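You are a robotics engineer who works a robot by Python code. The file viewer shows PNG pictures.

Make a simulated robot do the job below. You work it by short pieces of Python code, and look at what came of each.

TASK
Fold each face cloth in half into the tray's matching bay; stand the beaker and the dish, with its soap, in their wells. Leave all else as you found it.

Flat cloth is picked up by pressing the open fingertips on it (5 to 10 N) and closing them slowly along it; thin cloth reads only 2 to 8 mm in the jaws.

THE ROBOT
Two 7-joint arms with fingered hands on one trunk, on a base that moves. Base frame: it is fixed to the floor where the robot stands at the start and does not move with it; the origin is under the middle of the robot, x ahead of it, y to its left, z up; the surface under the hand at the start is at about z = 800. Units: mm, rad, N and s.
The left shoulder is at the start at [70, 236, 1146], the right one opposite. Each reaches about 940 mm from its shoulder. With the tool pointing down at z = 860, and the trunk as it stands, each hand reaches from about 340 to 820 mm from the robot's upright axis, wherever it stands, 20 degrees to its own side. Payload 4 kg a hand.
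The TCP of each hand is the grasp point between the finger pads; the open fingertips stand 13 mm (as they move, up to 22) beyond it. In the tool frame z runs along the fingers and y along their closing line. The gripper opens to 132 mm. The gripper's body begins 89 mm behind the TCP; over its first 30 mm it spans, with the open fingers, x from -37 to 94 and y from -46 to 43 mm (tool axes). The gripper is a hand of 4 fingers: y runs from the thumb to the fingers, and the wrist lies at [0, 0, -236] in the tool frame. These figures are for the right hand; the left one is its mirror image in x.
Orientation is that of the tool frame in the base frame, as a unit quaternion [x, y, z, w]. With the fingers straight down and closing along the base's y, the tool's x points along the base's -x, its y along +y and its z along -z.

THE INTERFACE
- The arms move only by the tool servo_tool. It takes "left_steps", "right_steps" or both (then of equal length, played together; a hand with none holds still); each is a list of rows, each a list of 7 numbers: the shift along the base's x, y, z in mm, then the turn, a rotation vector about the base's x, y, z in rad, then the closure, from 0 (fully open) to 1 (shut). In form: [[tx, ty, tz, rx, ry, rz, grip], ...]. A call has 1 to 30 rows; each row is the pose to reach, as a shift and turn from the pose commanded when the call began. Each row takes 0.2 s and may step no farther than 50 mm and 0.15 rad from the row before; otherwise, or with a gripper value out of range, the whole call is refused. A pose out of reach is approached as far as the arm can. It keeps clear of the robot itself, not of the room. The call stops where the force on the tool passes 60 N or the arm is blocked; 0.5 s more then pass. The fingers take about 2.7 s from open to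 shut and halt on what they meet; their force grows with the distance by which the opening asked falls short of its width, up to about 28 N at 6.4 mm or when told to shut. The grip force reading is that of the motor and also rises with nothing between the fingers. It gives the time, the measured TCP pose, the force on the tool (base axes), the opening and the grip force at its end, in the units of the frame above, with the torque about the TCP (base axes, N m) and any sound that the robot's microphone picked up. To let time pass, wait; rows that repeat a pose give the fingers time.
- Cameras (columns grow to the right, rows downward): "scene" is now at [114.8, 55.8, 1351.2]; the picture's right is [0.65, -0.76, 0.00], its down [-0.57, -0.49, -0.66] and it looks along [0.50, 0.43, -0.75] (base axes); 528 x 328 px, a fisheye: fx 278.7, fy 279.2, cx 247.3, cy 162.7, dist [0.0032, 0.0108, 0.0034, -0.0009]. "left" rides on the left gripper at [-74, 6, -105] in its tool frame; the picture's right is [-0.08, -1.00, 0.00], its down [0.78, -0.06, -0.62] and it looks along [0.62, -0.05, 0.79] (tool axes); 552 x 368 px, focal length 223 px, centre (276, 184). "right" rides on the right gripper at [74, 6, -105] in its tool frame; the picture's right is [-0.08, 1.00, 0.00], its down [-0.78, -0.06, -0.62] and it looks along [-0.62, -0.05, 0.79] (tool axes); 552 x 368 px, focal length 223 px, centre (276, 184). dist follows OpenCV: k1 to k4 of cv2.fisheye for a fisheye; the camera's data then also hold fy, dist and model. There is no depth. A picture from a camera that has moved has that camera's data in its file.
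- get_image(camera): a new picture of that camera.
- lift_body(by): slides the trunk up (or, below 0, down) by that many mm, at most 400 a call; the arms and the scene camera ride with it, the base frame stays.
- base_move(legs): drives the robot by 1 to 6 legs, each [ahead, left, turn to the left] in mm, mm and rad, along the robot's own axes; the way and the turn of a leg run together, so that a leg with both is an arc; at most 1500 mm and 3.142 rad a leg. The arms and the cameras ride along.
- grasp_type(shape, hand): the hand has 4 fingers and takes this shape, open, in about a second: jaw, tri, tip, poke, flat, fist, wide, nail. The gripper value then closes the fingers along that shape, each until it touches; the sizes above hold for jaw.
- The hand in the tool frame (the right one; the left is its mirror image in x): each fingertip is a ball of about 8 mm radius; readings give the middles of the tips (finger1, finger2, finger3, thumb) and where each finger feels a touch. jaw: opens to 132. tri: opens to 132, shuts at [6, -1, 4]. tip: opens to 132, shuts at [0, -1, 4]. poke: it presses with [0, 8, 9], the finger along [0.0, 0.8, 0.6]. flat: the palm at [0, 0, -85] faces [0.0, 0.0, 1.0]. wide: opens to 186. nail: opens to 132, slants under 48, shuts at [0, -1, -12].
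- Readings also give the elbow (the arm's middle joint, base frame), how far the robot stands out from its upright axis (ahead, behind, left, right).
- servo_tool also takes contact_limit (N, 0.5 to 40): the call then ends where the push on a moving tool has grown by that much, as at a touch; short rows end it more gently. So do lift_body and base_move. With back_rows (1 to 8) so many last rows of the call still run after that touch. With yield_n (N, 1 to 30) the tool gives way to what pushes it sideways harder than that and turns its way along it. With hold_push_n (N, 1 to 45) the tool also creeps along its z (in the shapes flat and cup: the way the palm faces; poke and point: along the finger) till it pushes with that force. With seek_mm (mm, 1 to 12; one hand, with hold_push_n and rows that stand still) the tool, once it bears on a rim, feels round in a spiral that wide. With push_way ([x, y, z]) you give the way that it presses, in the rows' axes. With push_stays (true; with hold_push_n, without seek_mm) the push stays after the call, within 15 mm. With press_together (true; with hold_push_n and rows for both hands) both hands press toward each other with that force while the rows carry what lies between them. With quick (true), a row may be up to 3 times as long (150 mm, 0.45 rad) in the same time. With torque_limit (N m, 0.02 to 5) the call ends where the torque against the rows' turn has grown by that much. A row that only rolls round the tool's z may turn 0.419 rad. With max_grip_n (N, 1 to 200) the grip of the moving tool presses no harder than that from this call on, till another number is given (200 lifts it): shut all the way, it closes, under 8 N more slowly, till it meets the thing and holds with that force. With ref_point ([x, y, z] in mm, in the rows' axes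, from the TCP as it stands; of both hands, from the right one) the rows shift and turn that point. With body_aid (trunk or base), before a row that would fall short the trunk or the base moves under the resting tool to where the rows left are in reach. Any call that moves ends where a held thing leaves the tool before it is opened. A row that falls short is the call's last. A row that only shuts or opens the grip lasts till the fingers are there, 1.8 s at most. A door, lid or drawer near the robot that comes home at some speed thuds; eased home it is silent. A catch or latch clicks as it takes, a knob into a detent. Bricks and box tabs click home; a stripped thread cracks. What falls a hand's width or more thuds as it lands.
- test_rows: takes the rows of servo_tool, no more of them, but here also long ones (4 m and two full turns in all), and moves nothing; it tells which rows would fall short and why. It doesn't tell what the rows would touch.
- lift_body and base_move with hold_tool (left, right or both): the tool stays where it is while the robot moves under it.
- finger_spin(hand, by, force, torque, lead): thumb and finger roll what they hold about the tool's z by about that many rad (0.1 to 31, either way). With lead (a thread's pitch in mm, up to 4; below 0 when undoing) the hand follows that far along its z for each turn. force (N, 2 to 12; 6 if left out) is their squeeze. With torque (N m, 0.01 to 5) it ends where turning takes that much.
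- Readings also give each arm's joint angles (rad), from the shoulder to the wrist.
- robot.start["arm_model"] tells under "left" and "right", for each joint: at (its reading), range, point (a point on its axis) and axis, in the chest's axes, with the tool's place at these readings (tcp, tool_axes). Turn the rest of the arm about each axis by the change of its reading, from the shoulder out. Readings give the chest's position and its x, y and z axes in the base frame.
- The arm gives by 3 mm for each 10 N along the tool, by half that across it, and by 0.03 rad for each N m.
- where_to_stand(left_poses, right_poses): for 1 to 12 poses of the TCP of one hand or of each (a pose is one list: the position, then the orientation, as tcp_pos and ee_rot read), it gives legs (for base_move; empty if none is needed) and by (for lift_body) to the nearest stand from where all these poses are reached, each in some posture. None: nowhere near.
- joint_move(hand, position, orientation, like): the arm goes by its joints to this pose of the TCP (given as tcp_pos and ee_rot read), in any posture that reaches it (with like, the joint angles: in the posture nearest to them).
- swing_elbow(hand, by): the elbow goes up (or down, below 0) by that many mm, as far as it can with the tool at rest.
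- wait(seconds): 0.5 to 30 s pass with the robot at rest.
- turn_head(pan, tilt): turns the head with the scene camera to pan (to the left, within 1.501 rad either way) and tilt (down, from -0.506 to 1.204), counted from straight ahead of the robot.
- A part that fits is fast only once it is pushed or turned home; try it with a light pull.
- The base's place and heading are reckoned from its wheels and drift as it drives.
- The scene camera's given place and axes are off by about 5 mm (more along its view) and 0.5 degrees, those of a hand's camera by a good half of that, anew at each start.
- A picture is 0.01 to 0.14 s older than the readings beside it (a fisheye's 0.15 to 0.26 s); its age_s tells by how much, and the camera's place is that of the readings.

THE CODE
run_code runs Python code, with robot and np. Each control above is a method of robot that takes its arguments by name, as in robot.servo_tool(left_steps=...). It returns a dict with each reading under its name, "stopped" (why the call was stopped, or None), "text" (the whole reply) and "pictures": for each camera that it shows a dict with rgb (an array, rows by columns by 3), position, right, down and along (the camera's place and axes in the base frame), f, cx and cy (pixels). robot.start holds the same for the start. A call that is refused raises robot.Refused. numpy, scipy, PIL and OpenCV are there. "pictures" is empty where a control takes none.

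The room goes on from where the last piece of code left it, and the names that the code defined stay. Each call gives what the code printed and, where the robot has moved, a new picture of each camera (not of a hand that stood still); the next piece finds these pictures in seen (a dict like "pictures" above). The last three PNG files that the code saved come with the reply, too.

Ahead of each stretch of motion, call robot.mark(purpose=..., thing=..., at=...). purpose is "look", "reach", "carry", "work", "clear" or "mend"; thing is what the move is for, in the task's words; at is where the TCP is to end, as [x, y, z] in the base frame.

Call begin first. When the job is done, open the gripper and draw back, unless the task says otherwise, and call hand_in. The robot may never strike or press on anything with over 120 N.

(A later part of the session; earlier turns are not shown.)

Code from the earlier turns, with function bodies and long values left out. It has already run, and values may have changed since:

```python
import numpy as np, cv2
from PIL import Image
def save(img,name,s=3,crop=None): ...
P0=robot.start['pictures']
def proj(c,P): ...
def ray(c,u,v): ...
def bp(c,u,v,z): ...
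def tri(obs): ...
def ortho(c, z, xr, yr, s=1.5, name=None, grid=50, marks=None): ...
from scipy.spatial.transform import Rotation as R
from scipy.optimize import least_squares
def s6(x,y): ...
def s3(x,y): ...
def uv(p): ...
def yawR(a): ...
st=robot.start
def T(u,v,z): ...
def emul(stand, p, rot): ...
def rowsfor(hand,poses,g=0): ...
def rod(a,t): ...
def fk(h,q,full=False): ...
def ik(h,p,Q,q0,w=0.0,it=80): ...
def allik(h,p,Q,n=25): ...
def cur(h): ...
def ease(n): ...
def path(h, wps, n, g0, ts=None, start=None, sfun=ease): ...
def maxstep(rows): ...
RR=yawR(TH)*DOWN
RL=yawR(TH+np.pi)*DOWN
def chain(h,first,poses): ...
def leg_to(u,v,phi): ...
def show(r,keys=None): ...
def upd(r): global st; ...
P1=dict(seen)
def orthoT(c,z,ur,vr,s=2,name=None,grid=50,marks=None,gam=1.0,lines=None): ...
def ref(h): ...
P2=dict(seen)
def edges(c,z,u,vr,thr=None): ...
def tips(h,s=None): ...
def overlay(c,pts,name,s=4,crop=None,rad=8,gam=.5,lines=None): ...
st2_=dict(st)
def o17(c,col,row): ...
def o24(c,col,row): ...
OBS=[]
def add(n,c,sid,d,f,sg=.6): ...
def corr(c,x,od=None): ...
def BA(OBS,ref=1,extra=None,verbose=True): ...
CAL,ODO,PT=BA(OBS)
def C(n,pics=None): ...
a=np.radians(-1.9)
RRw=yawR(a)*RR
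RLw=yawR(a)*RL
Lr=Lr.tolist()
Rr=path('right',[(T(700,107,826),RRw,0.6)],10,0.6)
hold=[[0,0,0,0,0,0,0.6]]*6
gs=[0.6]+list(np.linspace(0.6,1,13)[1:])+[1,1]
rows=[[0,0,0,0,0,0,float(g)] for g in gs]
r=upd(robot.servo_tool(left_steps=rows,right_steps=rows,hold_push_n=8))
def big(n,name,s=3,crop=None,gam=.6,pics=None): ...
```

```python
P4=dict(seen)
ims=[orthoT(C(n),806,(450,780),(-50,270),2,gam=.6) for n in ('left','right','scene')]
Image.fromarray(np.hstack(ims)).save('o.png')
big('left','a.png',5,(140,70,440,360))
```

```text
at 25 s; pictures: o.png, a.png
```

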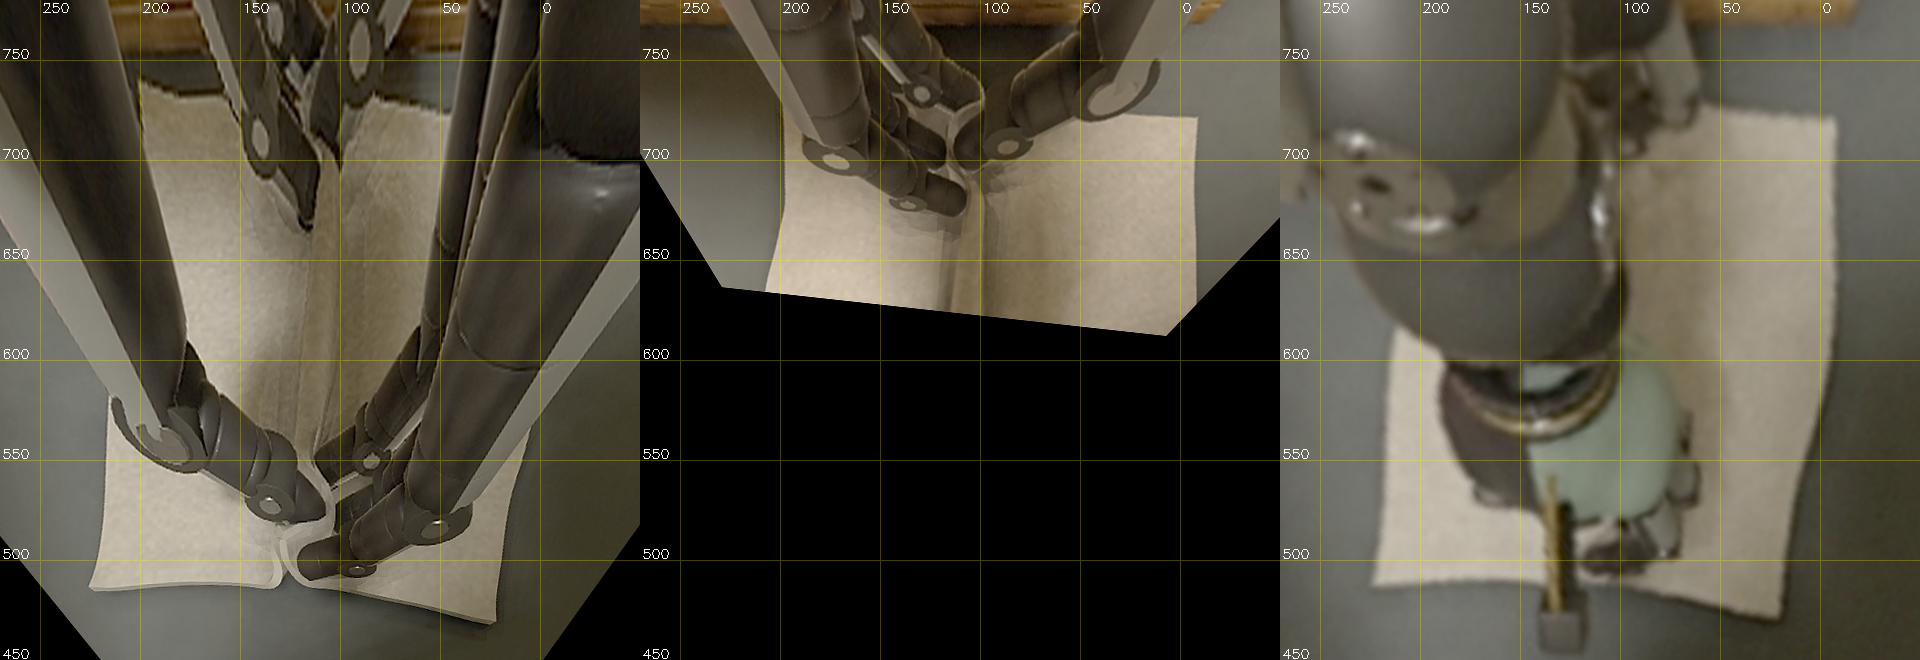

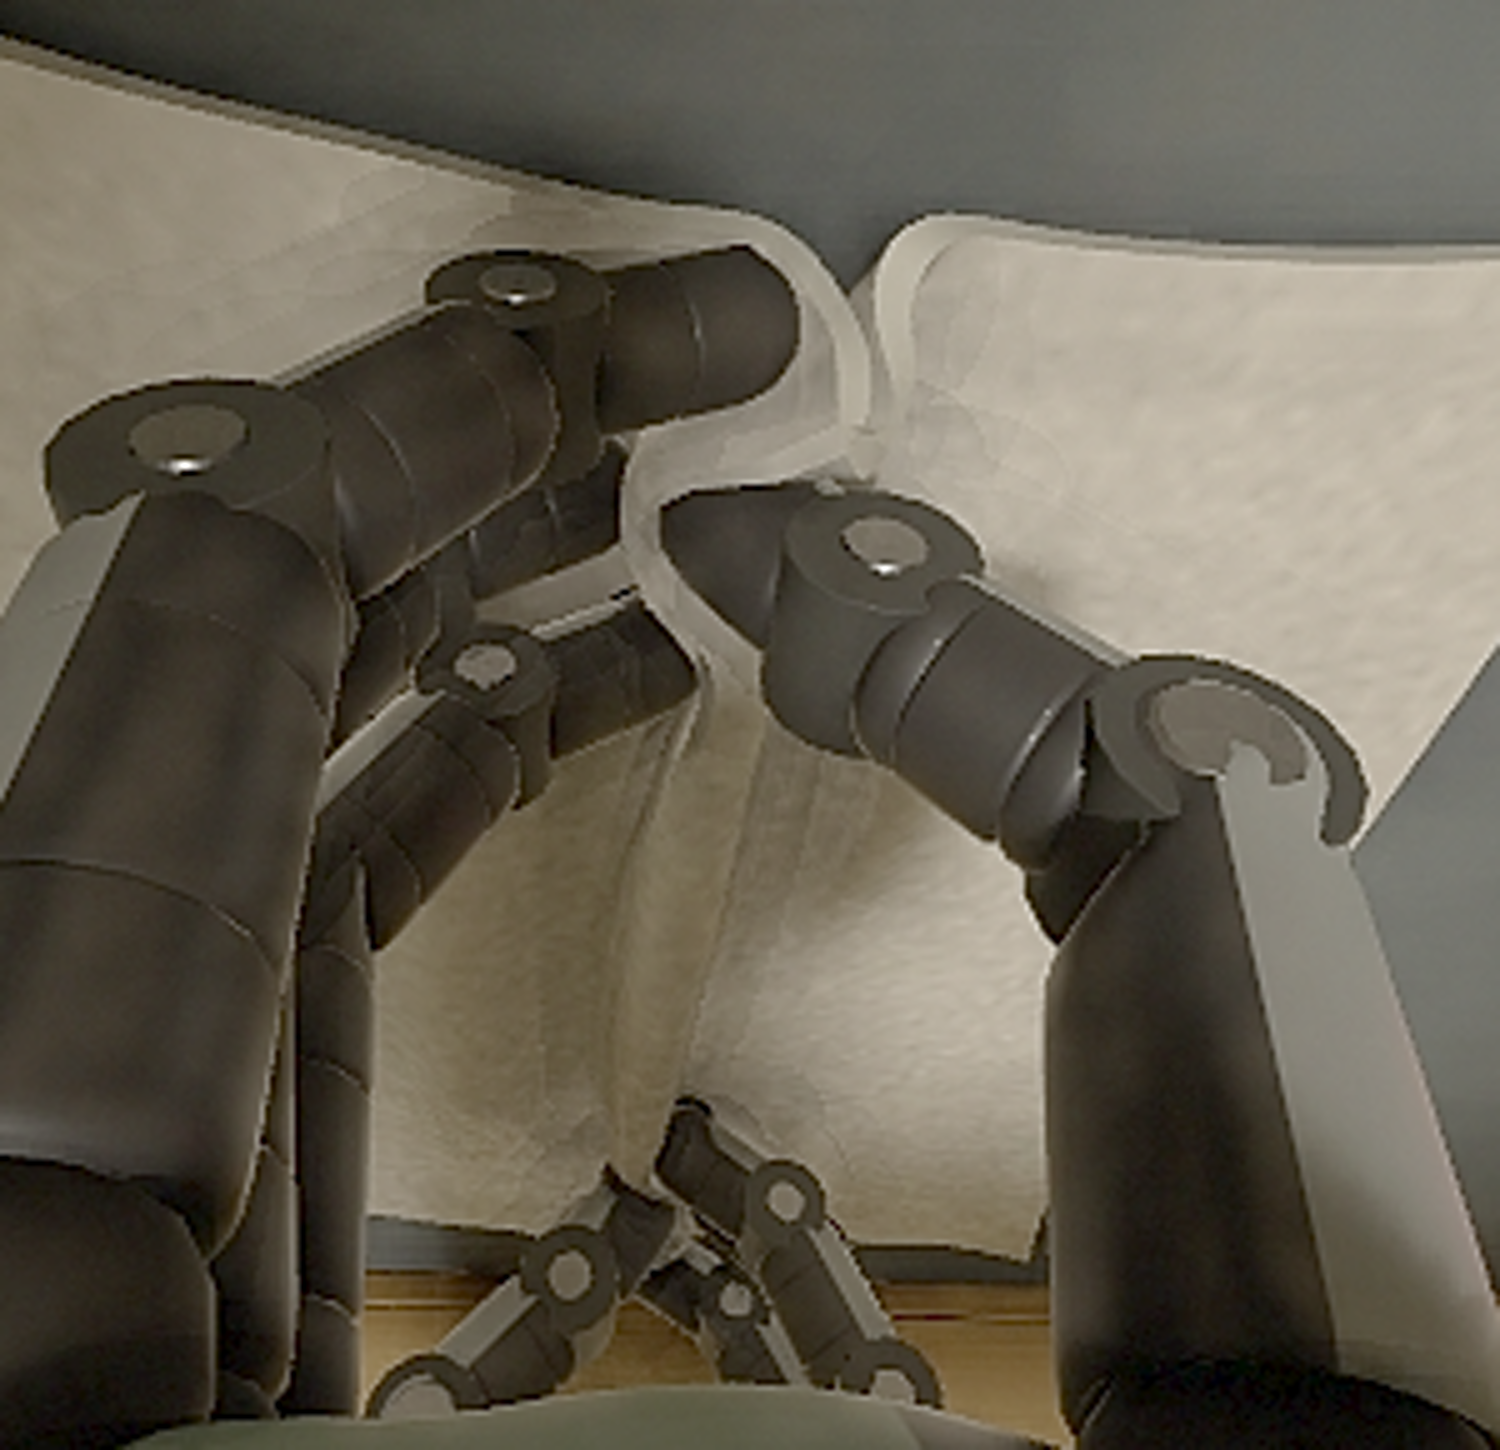

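```python
robot.mark(purpose='work',thing='white face cloth',at=list(map(float,T(702,111,975))))
n=12
Lr=path('left',[(T(520,107,975),RL,1)],n,1); Rr=path('right',[(T(702,112,975),RR,1)],n,1)
r=upd(robot.servo_tool(left_steps=Lr,right_steps=Rr)); print(ref('left'),ref('right')); show(r,['force','width','sound'])
def fresh(ns=('left','right','scene')):
    out={}
    for n in ns: out[n]=robot.get_image(camera=n)['pictures'][n]
    return out
F=fresh(); big('left','a.png',pics=F); big('right','b.png',pics=F); big('scene','c.png',5,(130,60,400,328),pics=F)
```

```text
[520.2 109.1 970. ] [700.1 110.4 971.9]
stopped: None t 27.8
  left_contact_force [4.2, 0.6, 0.3]
  left_grip_width 5.0
  left_grasp_force 28.2
  right_contact_force [-3.8, -1.1, 0.4]
  right_grip_width 5.3
  right_grasp_force 28.4
at 28 s; pictures: scene, right, left, a.png, b.png, c.png
```

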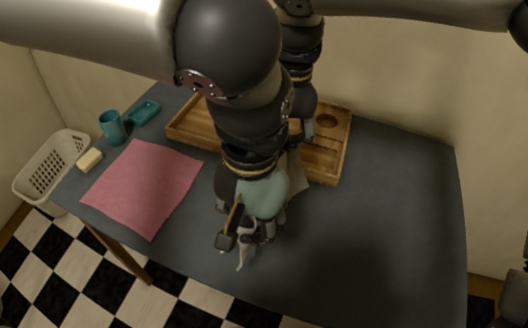

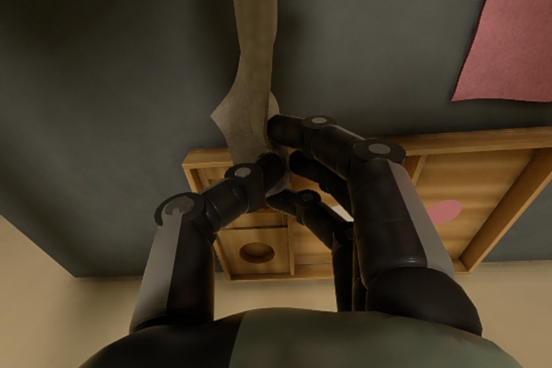

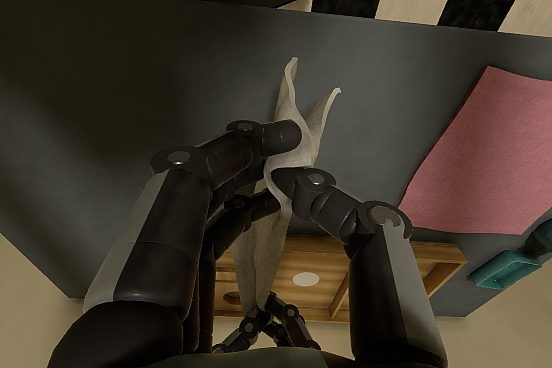

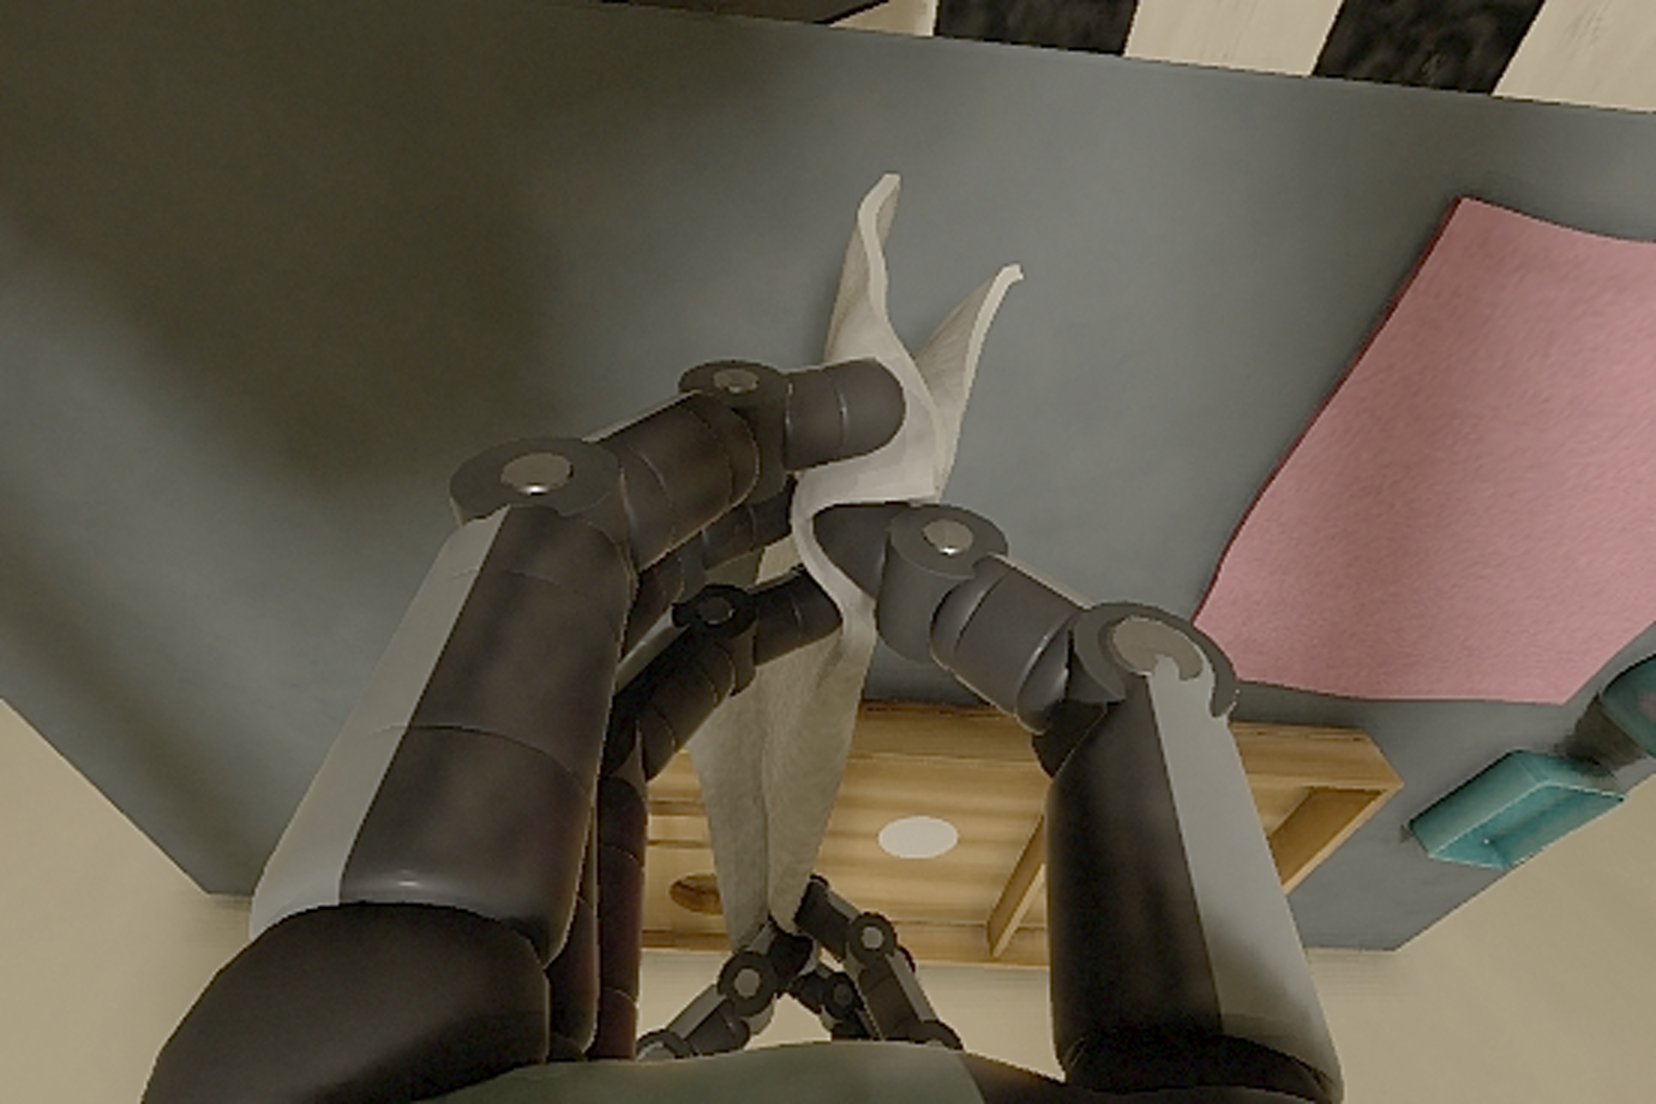

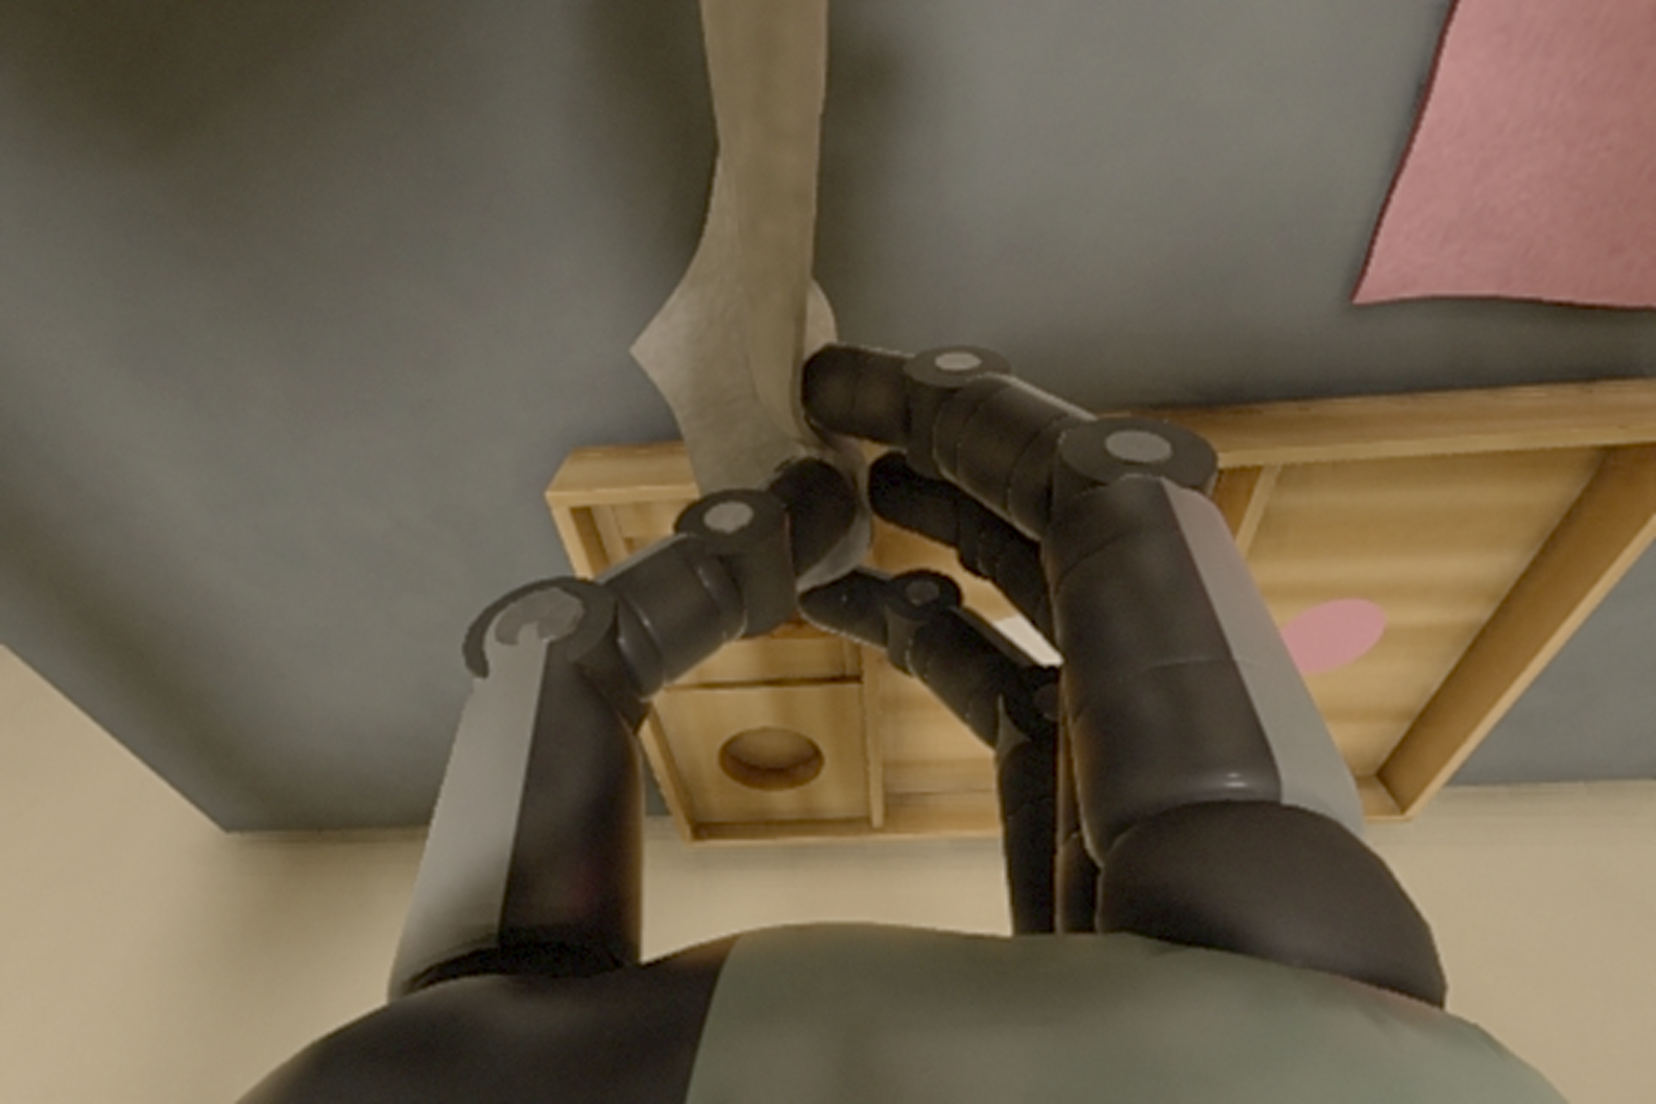

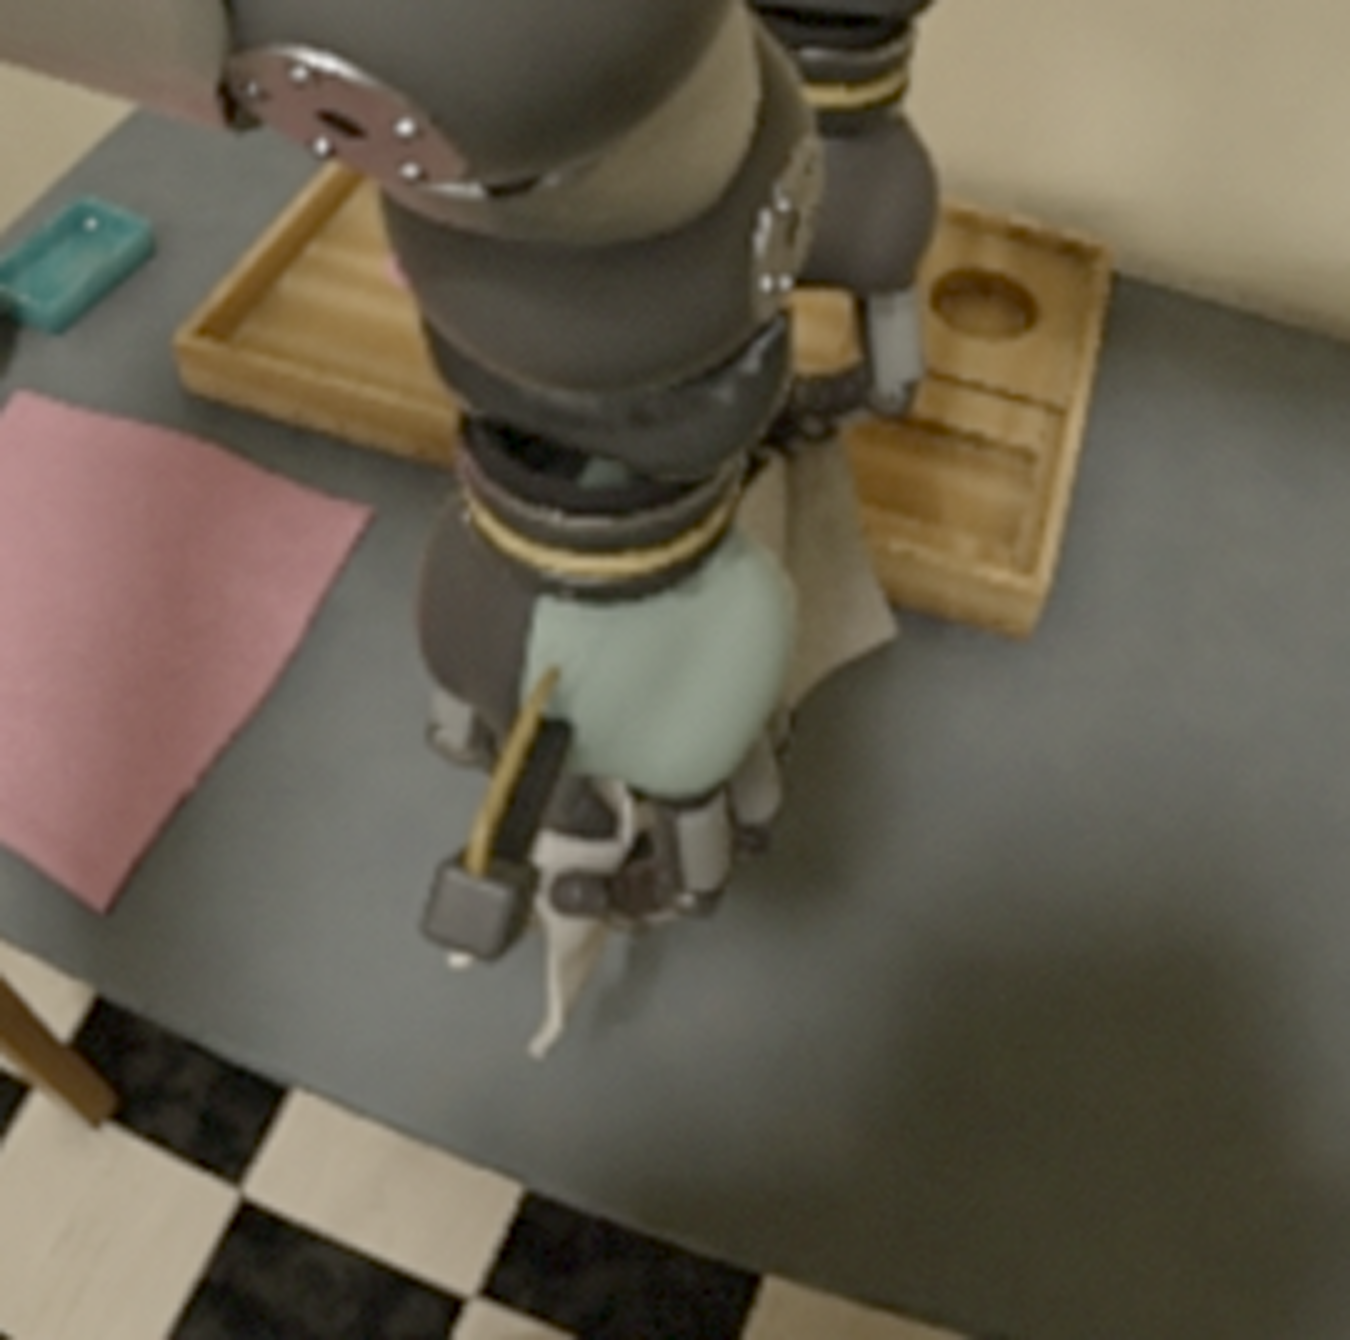

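```python
P5=F
def sc(x,y,s,x0,y0): return ((x+.5)/s-.5+x0,(y+.5)/s-.5+y0)
cs,cl,cr=C('scene',P5),C('left',P5),C('right',P5)
for nm,obs in [('near R',[(cl,*s3(891,175)),(cs,*sc(536,1054,5,130,60))]),('near L',[(cl,*s3(1020,270)),(cs,*sc(452,963,5,130,60))]),('far R',[(cr,*s3(630,350)),(cs,*sc(898,635,5,130,60))])]:
    p,e=tri(obs); print(nm,uv(p),e,[uv(bp(*obs[0],z)) for z in (850,860,870)])
orthoT(cr,824,(760,1090),(-50,300),3,'o.png',gam=.7)
```

```text
near R [474.8 119.  871. ] [array([-1.1,  0.6]), array([-0.5,  0.1])] [array([477.5, 121.5, 850. ]), array([476. , 120.7, 860. ]), array([474.5, 119.9, 870. ])]
near L [493.6 158.2 878.4] [array([0.2, 0.1]), array([0.1, 0. ])] [array([500.7, 165.9, 850. ]), array([498.2, 163.1, 860. ]), array([495.7, 160.3, 870. ])]
far R [703.3  44.8 868.6] [array([ 0.8, -1. ]), array([ 0.5, -0.3])] [array([711. ,  37.5, 850. ]), array([707.3,  40.9, 860. ]), array([703.7,  44.3, 870. ])]
at 28 s; pictures: o.png
```

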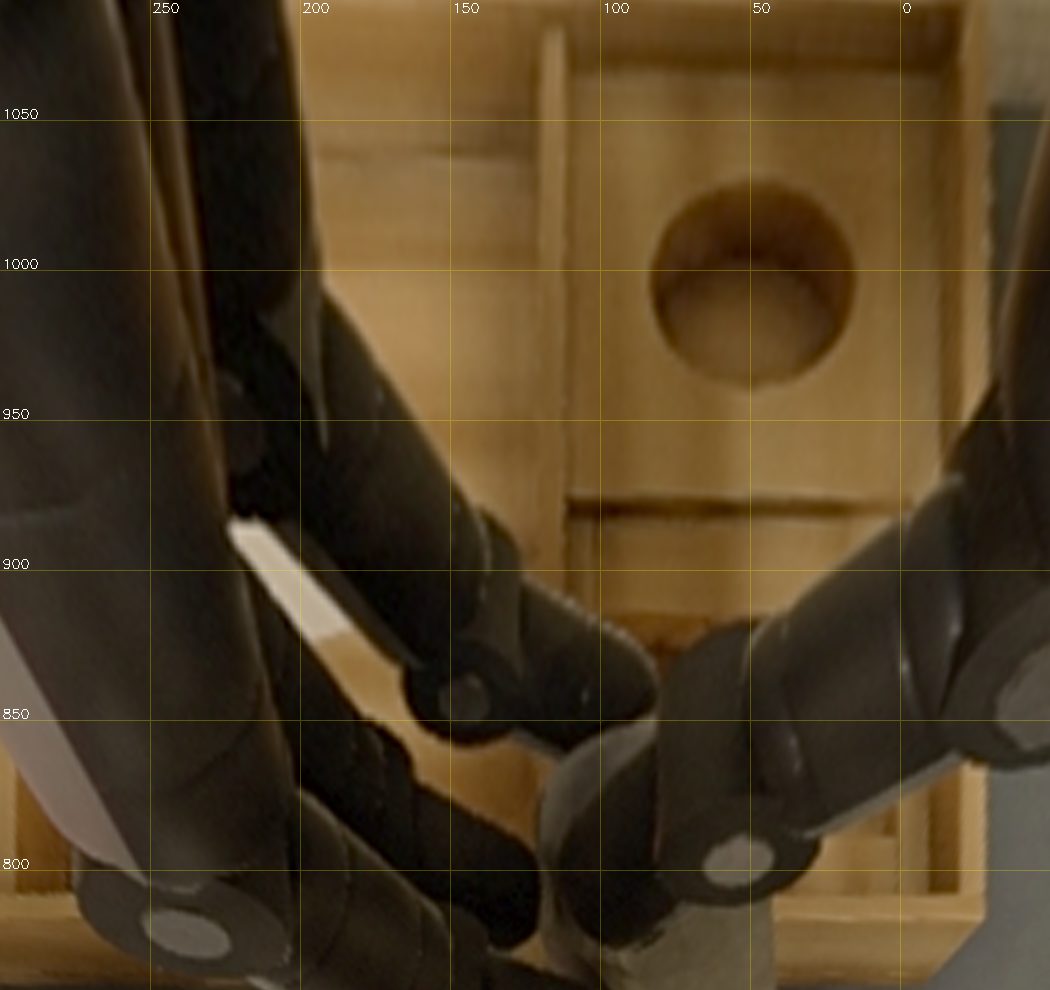

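```python
st2=(355,45,np.radians(22))
seq=[(924,95,945),(924,150,890),(924,200,850),(924,247,828),(924,255,930)]
Lr=rowsfor('left',[emul(st2,T(a-89,b,c),RL) for a,b,c in seq],1)
Rr=rowsfor('right',[emul(st2,T(a+89,b,c),RR) for a,b,c in seq],1)
t=robot.test_rows(left_steps=Lr,right_steps=Rr)['text']; print(t)
if 'fall short' not in t:
    robot.mark(purpose='carry',thing='white face cloth',at=list(map(float,T(1013,247,828))))
    lg=leg_to(*st2); print(lg)
    r=upd(robot.base_move(legs=[lg])); print(ref('left'),ref('right')); show(r,['force','width','sound','robot','chest'])
```

```text
every row is in reach
left fingertips at the last pose, as now bent (base frame): [[562.0, 387.0, 931.0], [588.0, 379.0, 927.0], [607.0, 396.0, 929.0], [582.0, 398.0, 931.0]]
right fingertips at the last pose, as now bent (base frame): [[733.0, 445.0, 929.0], [751.0, 462.0, 926.0], [779.0, 453.0, 930.0], [757.0, 444.0, 931.0]]
[168.70817879296825, -3.2499595727962394, 0.001386371545737508]
[678.  164.9 970.5] [859.2 166.  973.4]
stopped: None t 30.4
  left_contact_force [3.8, 1.9, -0.2]
  left_grip_width 5.0
  left_grasp_force 28.1
  right_contact_force [-3.1, -1.4, -0.2]
  right_grip_width 5.3
  right_grasp_force 28.0
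  robot x, y, heading [326.1, 151.2, 0.685]
  chest position [330.2, 155.1, 1145.7]
at 30 s; pictures: scene, right, left
```

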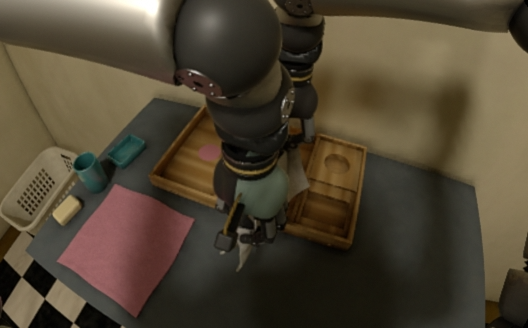

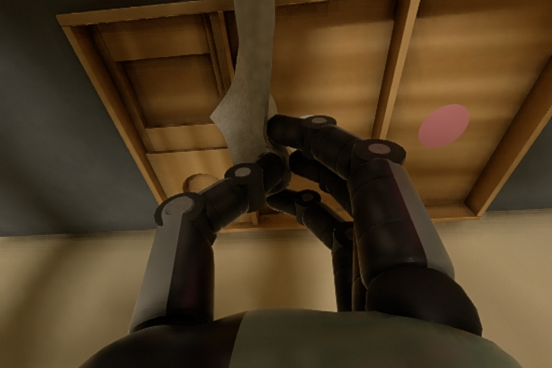

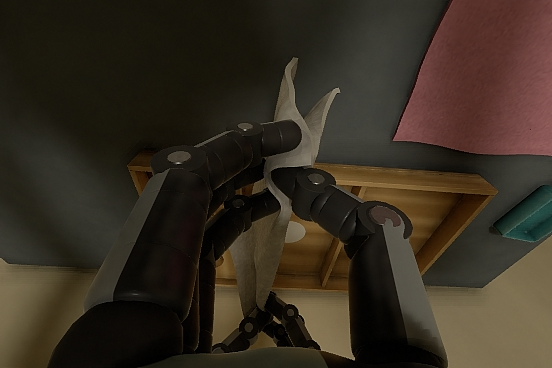

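```python
P6=dict(seen)
rim=[(774.6,469.7),(773.8,-18.2),(1065.1,-19.9),(1067.2,467.5),(774.6,469.7)]
orthoT(C('right'),840.5,(740,1100),(-50,500),2.6,'a.png',gam=.6,lines=[rim])
orthoT(C('left'),840.5,(740,1100),(-50,500),2.6,'b.png',gam=.6,lines=[rim])
orthoT(C('scene'),840.5,(740,1100),(-50,500),2.6,'c.png',gam=.6,lines=[rim])
```

```text
at 30 s; pictures: a.png, b.png, c.png
```

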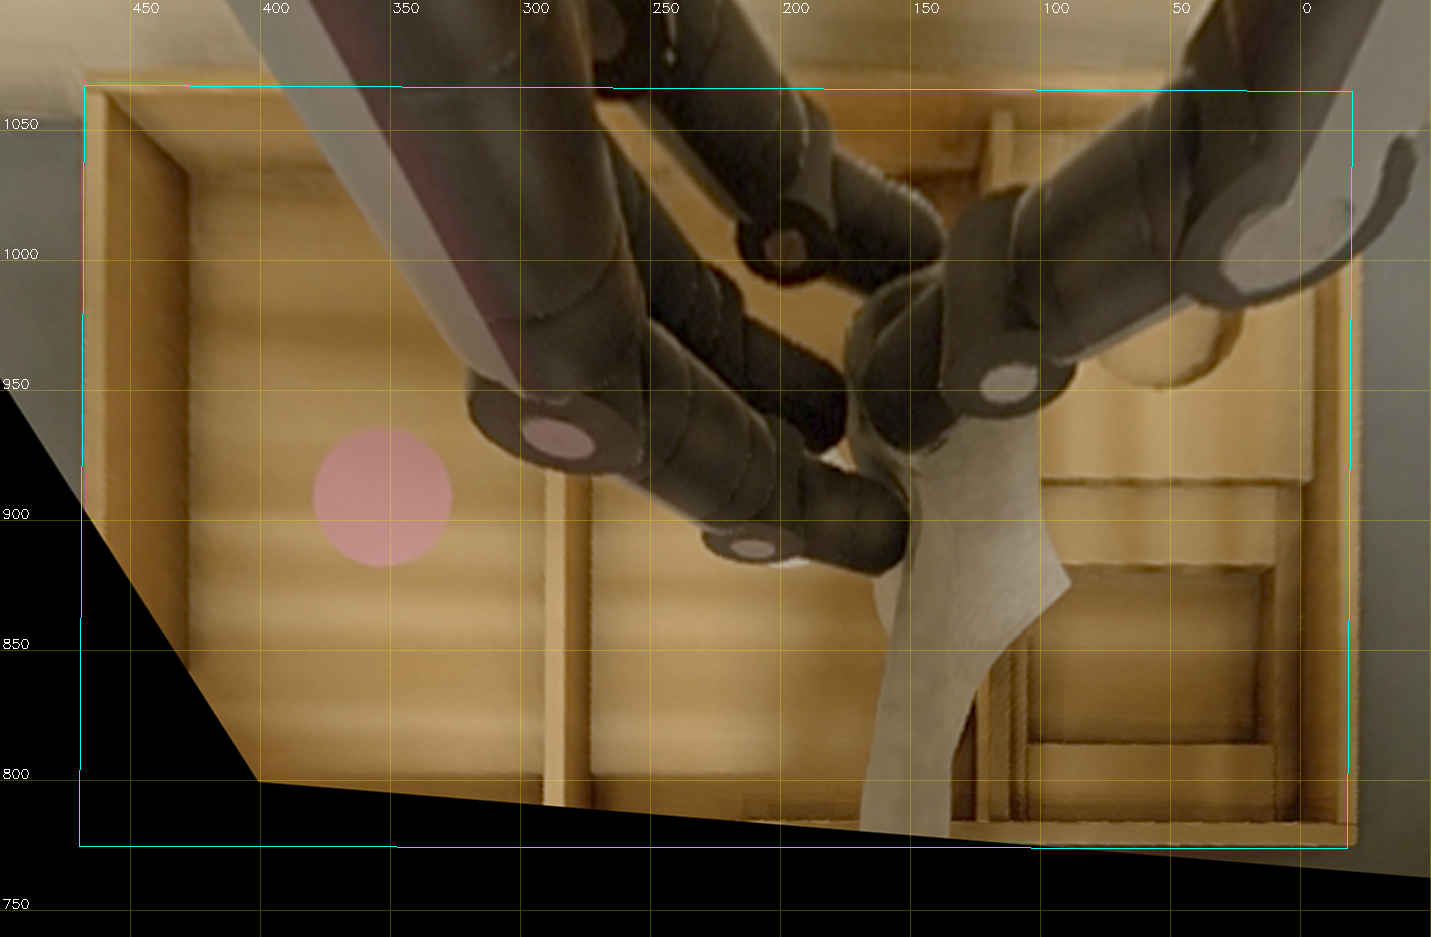

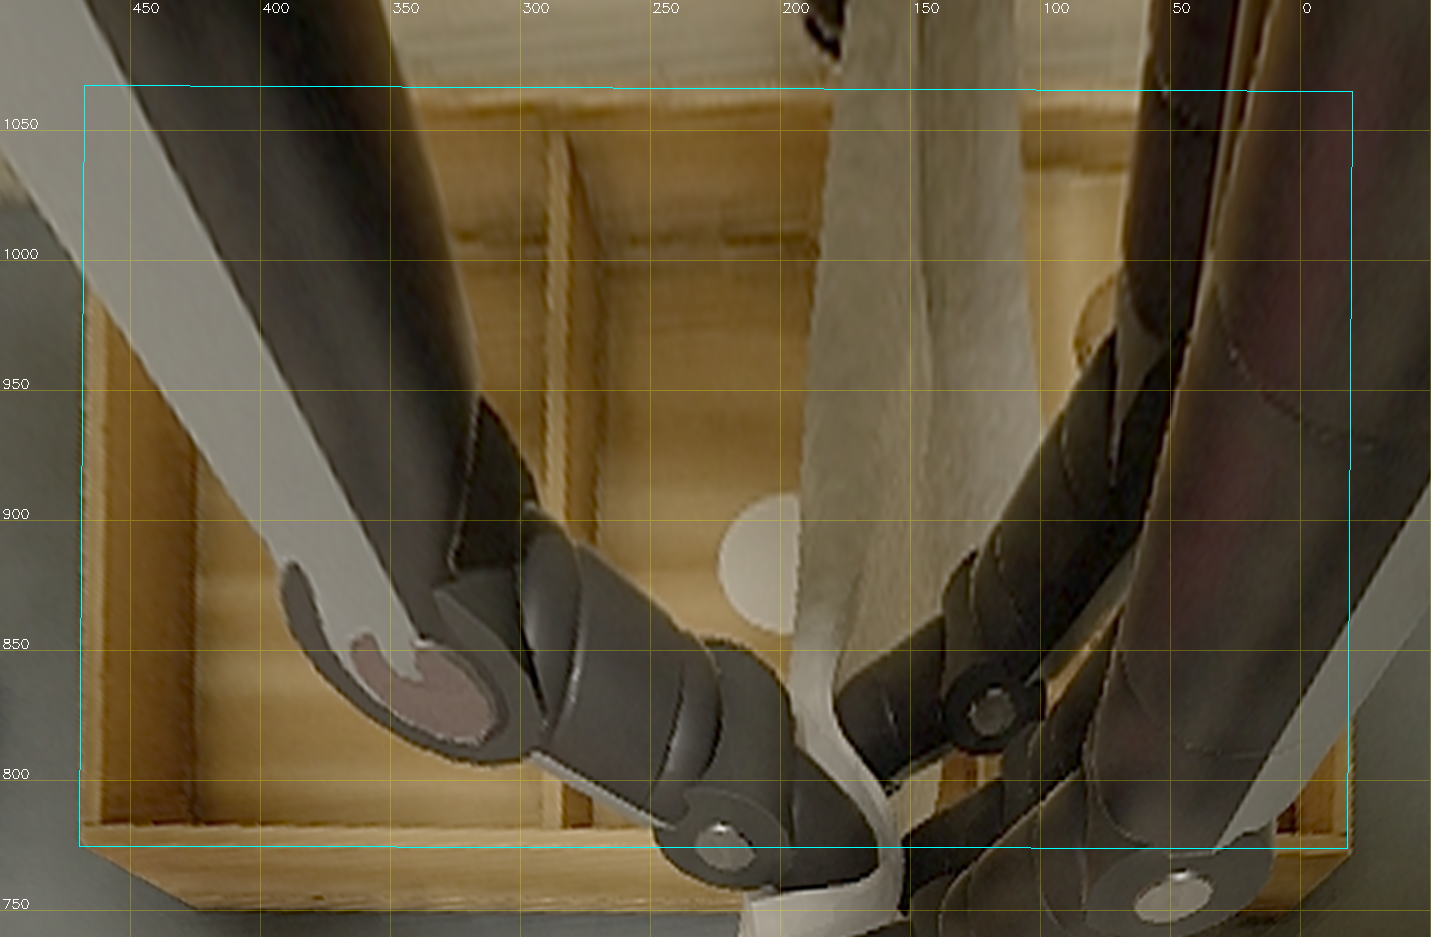

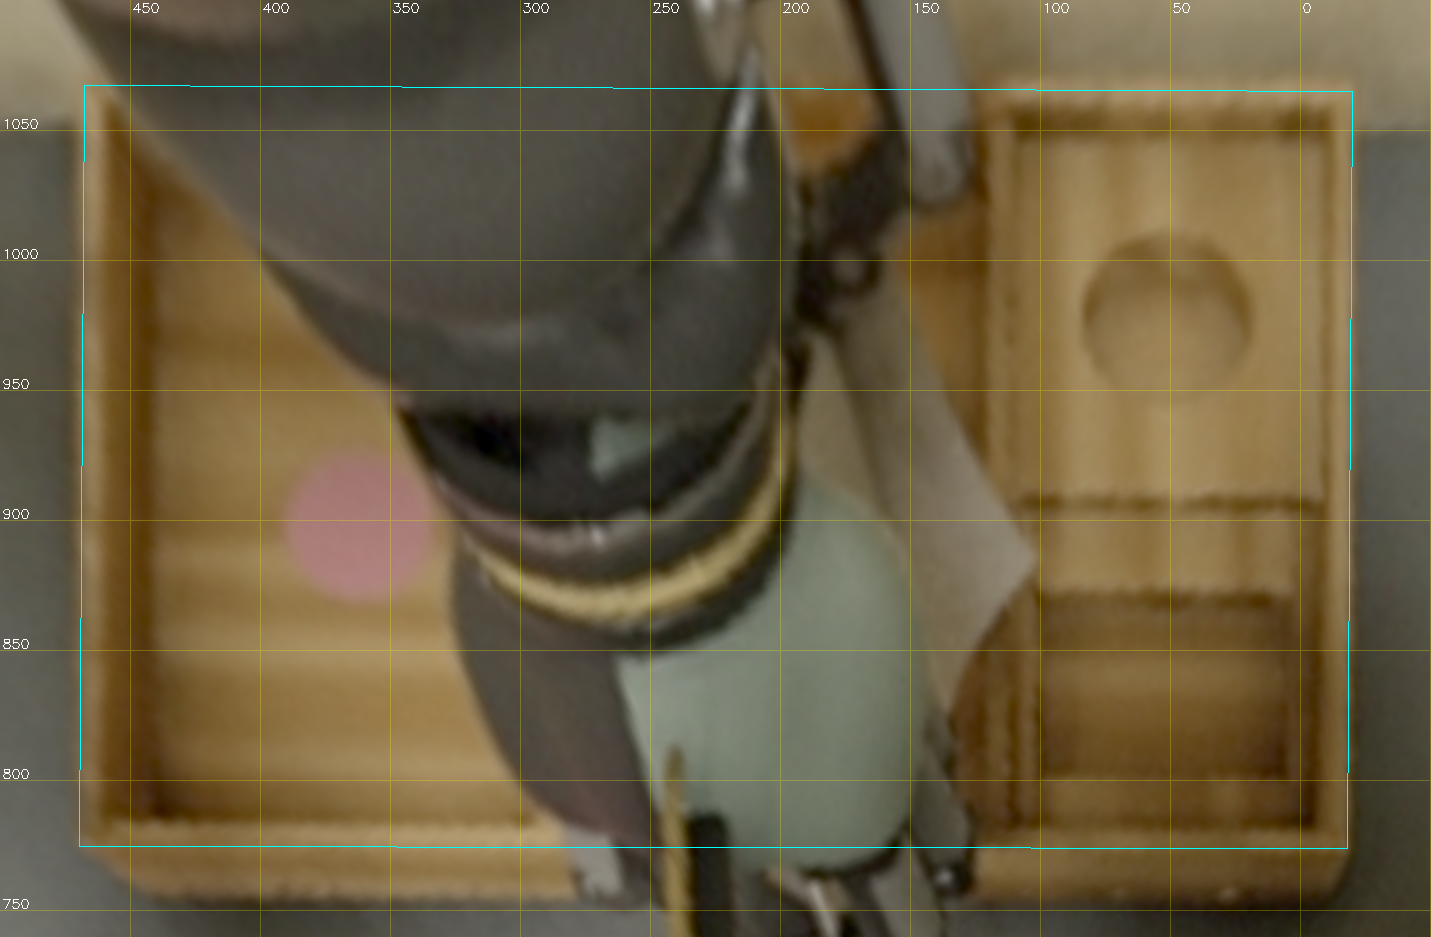

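```python
def both(wps,n,g0=1,half=89,ts=None,dv=0,sfun=ease):
    Lr=path('left',[(T(a-half,b-dv,c),RL,g) for a,b,c,g in wps],n,g0,ts=ts,sfun=sfun)
    Rr=path('right',[(T(a+half,b+dv,c),RR,g) for a,b,c,g in wps],n,g0,ts=ts,sfun=sfun)
    return Lr,Rr
Lr,Rr=both([(880,100,968,1),(924,72,945,1),(924,105,912,1),(924,150,876,1)],20,ts=[0,.33,.6,.8,1],dv=2)
print(maxstep(Lr),maxstep(Rr))
t=robot.test_rows(left_steps=Lr,right_steps=Rr)['text']; print(t)
if 'fall short' not in t:
    r=upd(robot.servo_tool(left_steps=Lr,right_steps=Rr)); print(ref('left'),ref('right')); show(r,['force','width','sound'])
    F=fresh(); big('left','a.png',pics=F); big('right','b.png',pics=F); big('scene','c.png',6,(170,50,400,260),pics=F)
```

```text
(np.float64(21.134971603893213), np.float64(0.0012909313162895845)) (np.float64(20.430663800321387), np.float64(0.0010550884503108728))
every row is in reach
left fingertips at the last pose, as now bent (base frame): [[727.0, 392.0, 877.0], [753.0, 385.0, 873.0], [772.0, 402.0, 875.0], [748.0, 403.0, 877.0]]
right fingertips at the last pose, as now bent (base frame): [[894.0, 452.0, 873.0], [913.0, 470.0, 870.0], [940.0, 461.0, 874.0], [919.0, 452.0, 875.0]]
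[834.4 147.2 876.2] [1014.1  151.6  874.6]
stopped: None t 35.0
  left_contact_force [2.7, 0.8, -1.0]
  left_grip_width 3.2
  left_grasp_force 28.0
  right_contact_force [-3.1, -0.7, 0.0]
  right_grip_width 4.8
  right_grasp_force 27.8
at 35 s; pictures: scene, right, left, a.png, b.png, c.png
```

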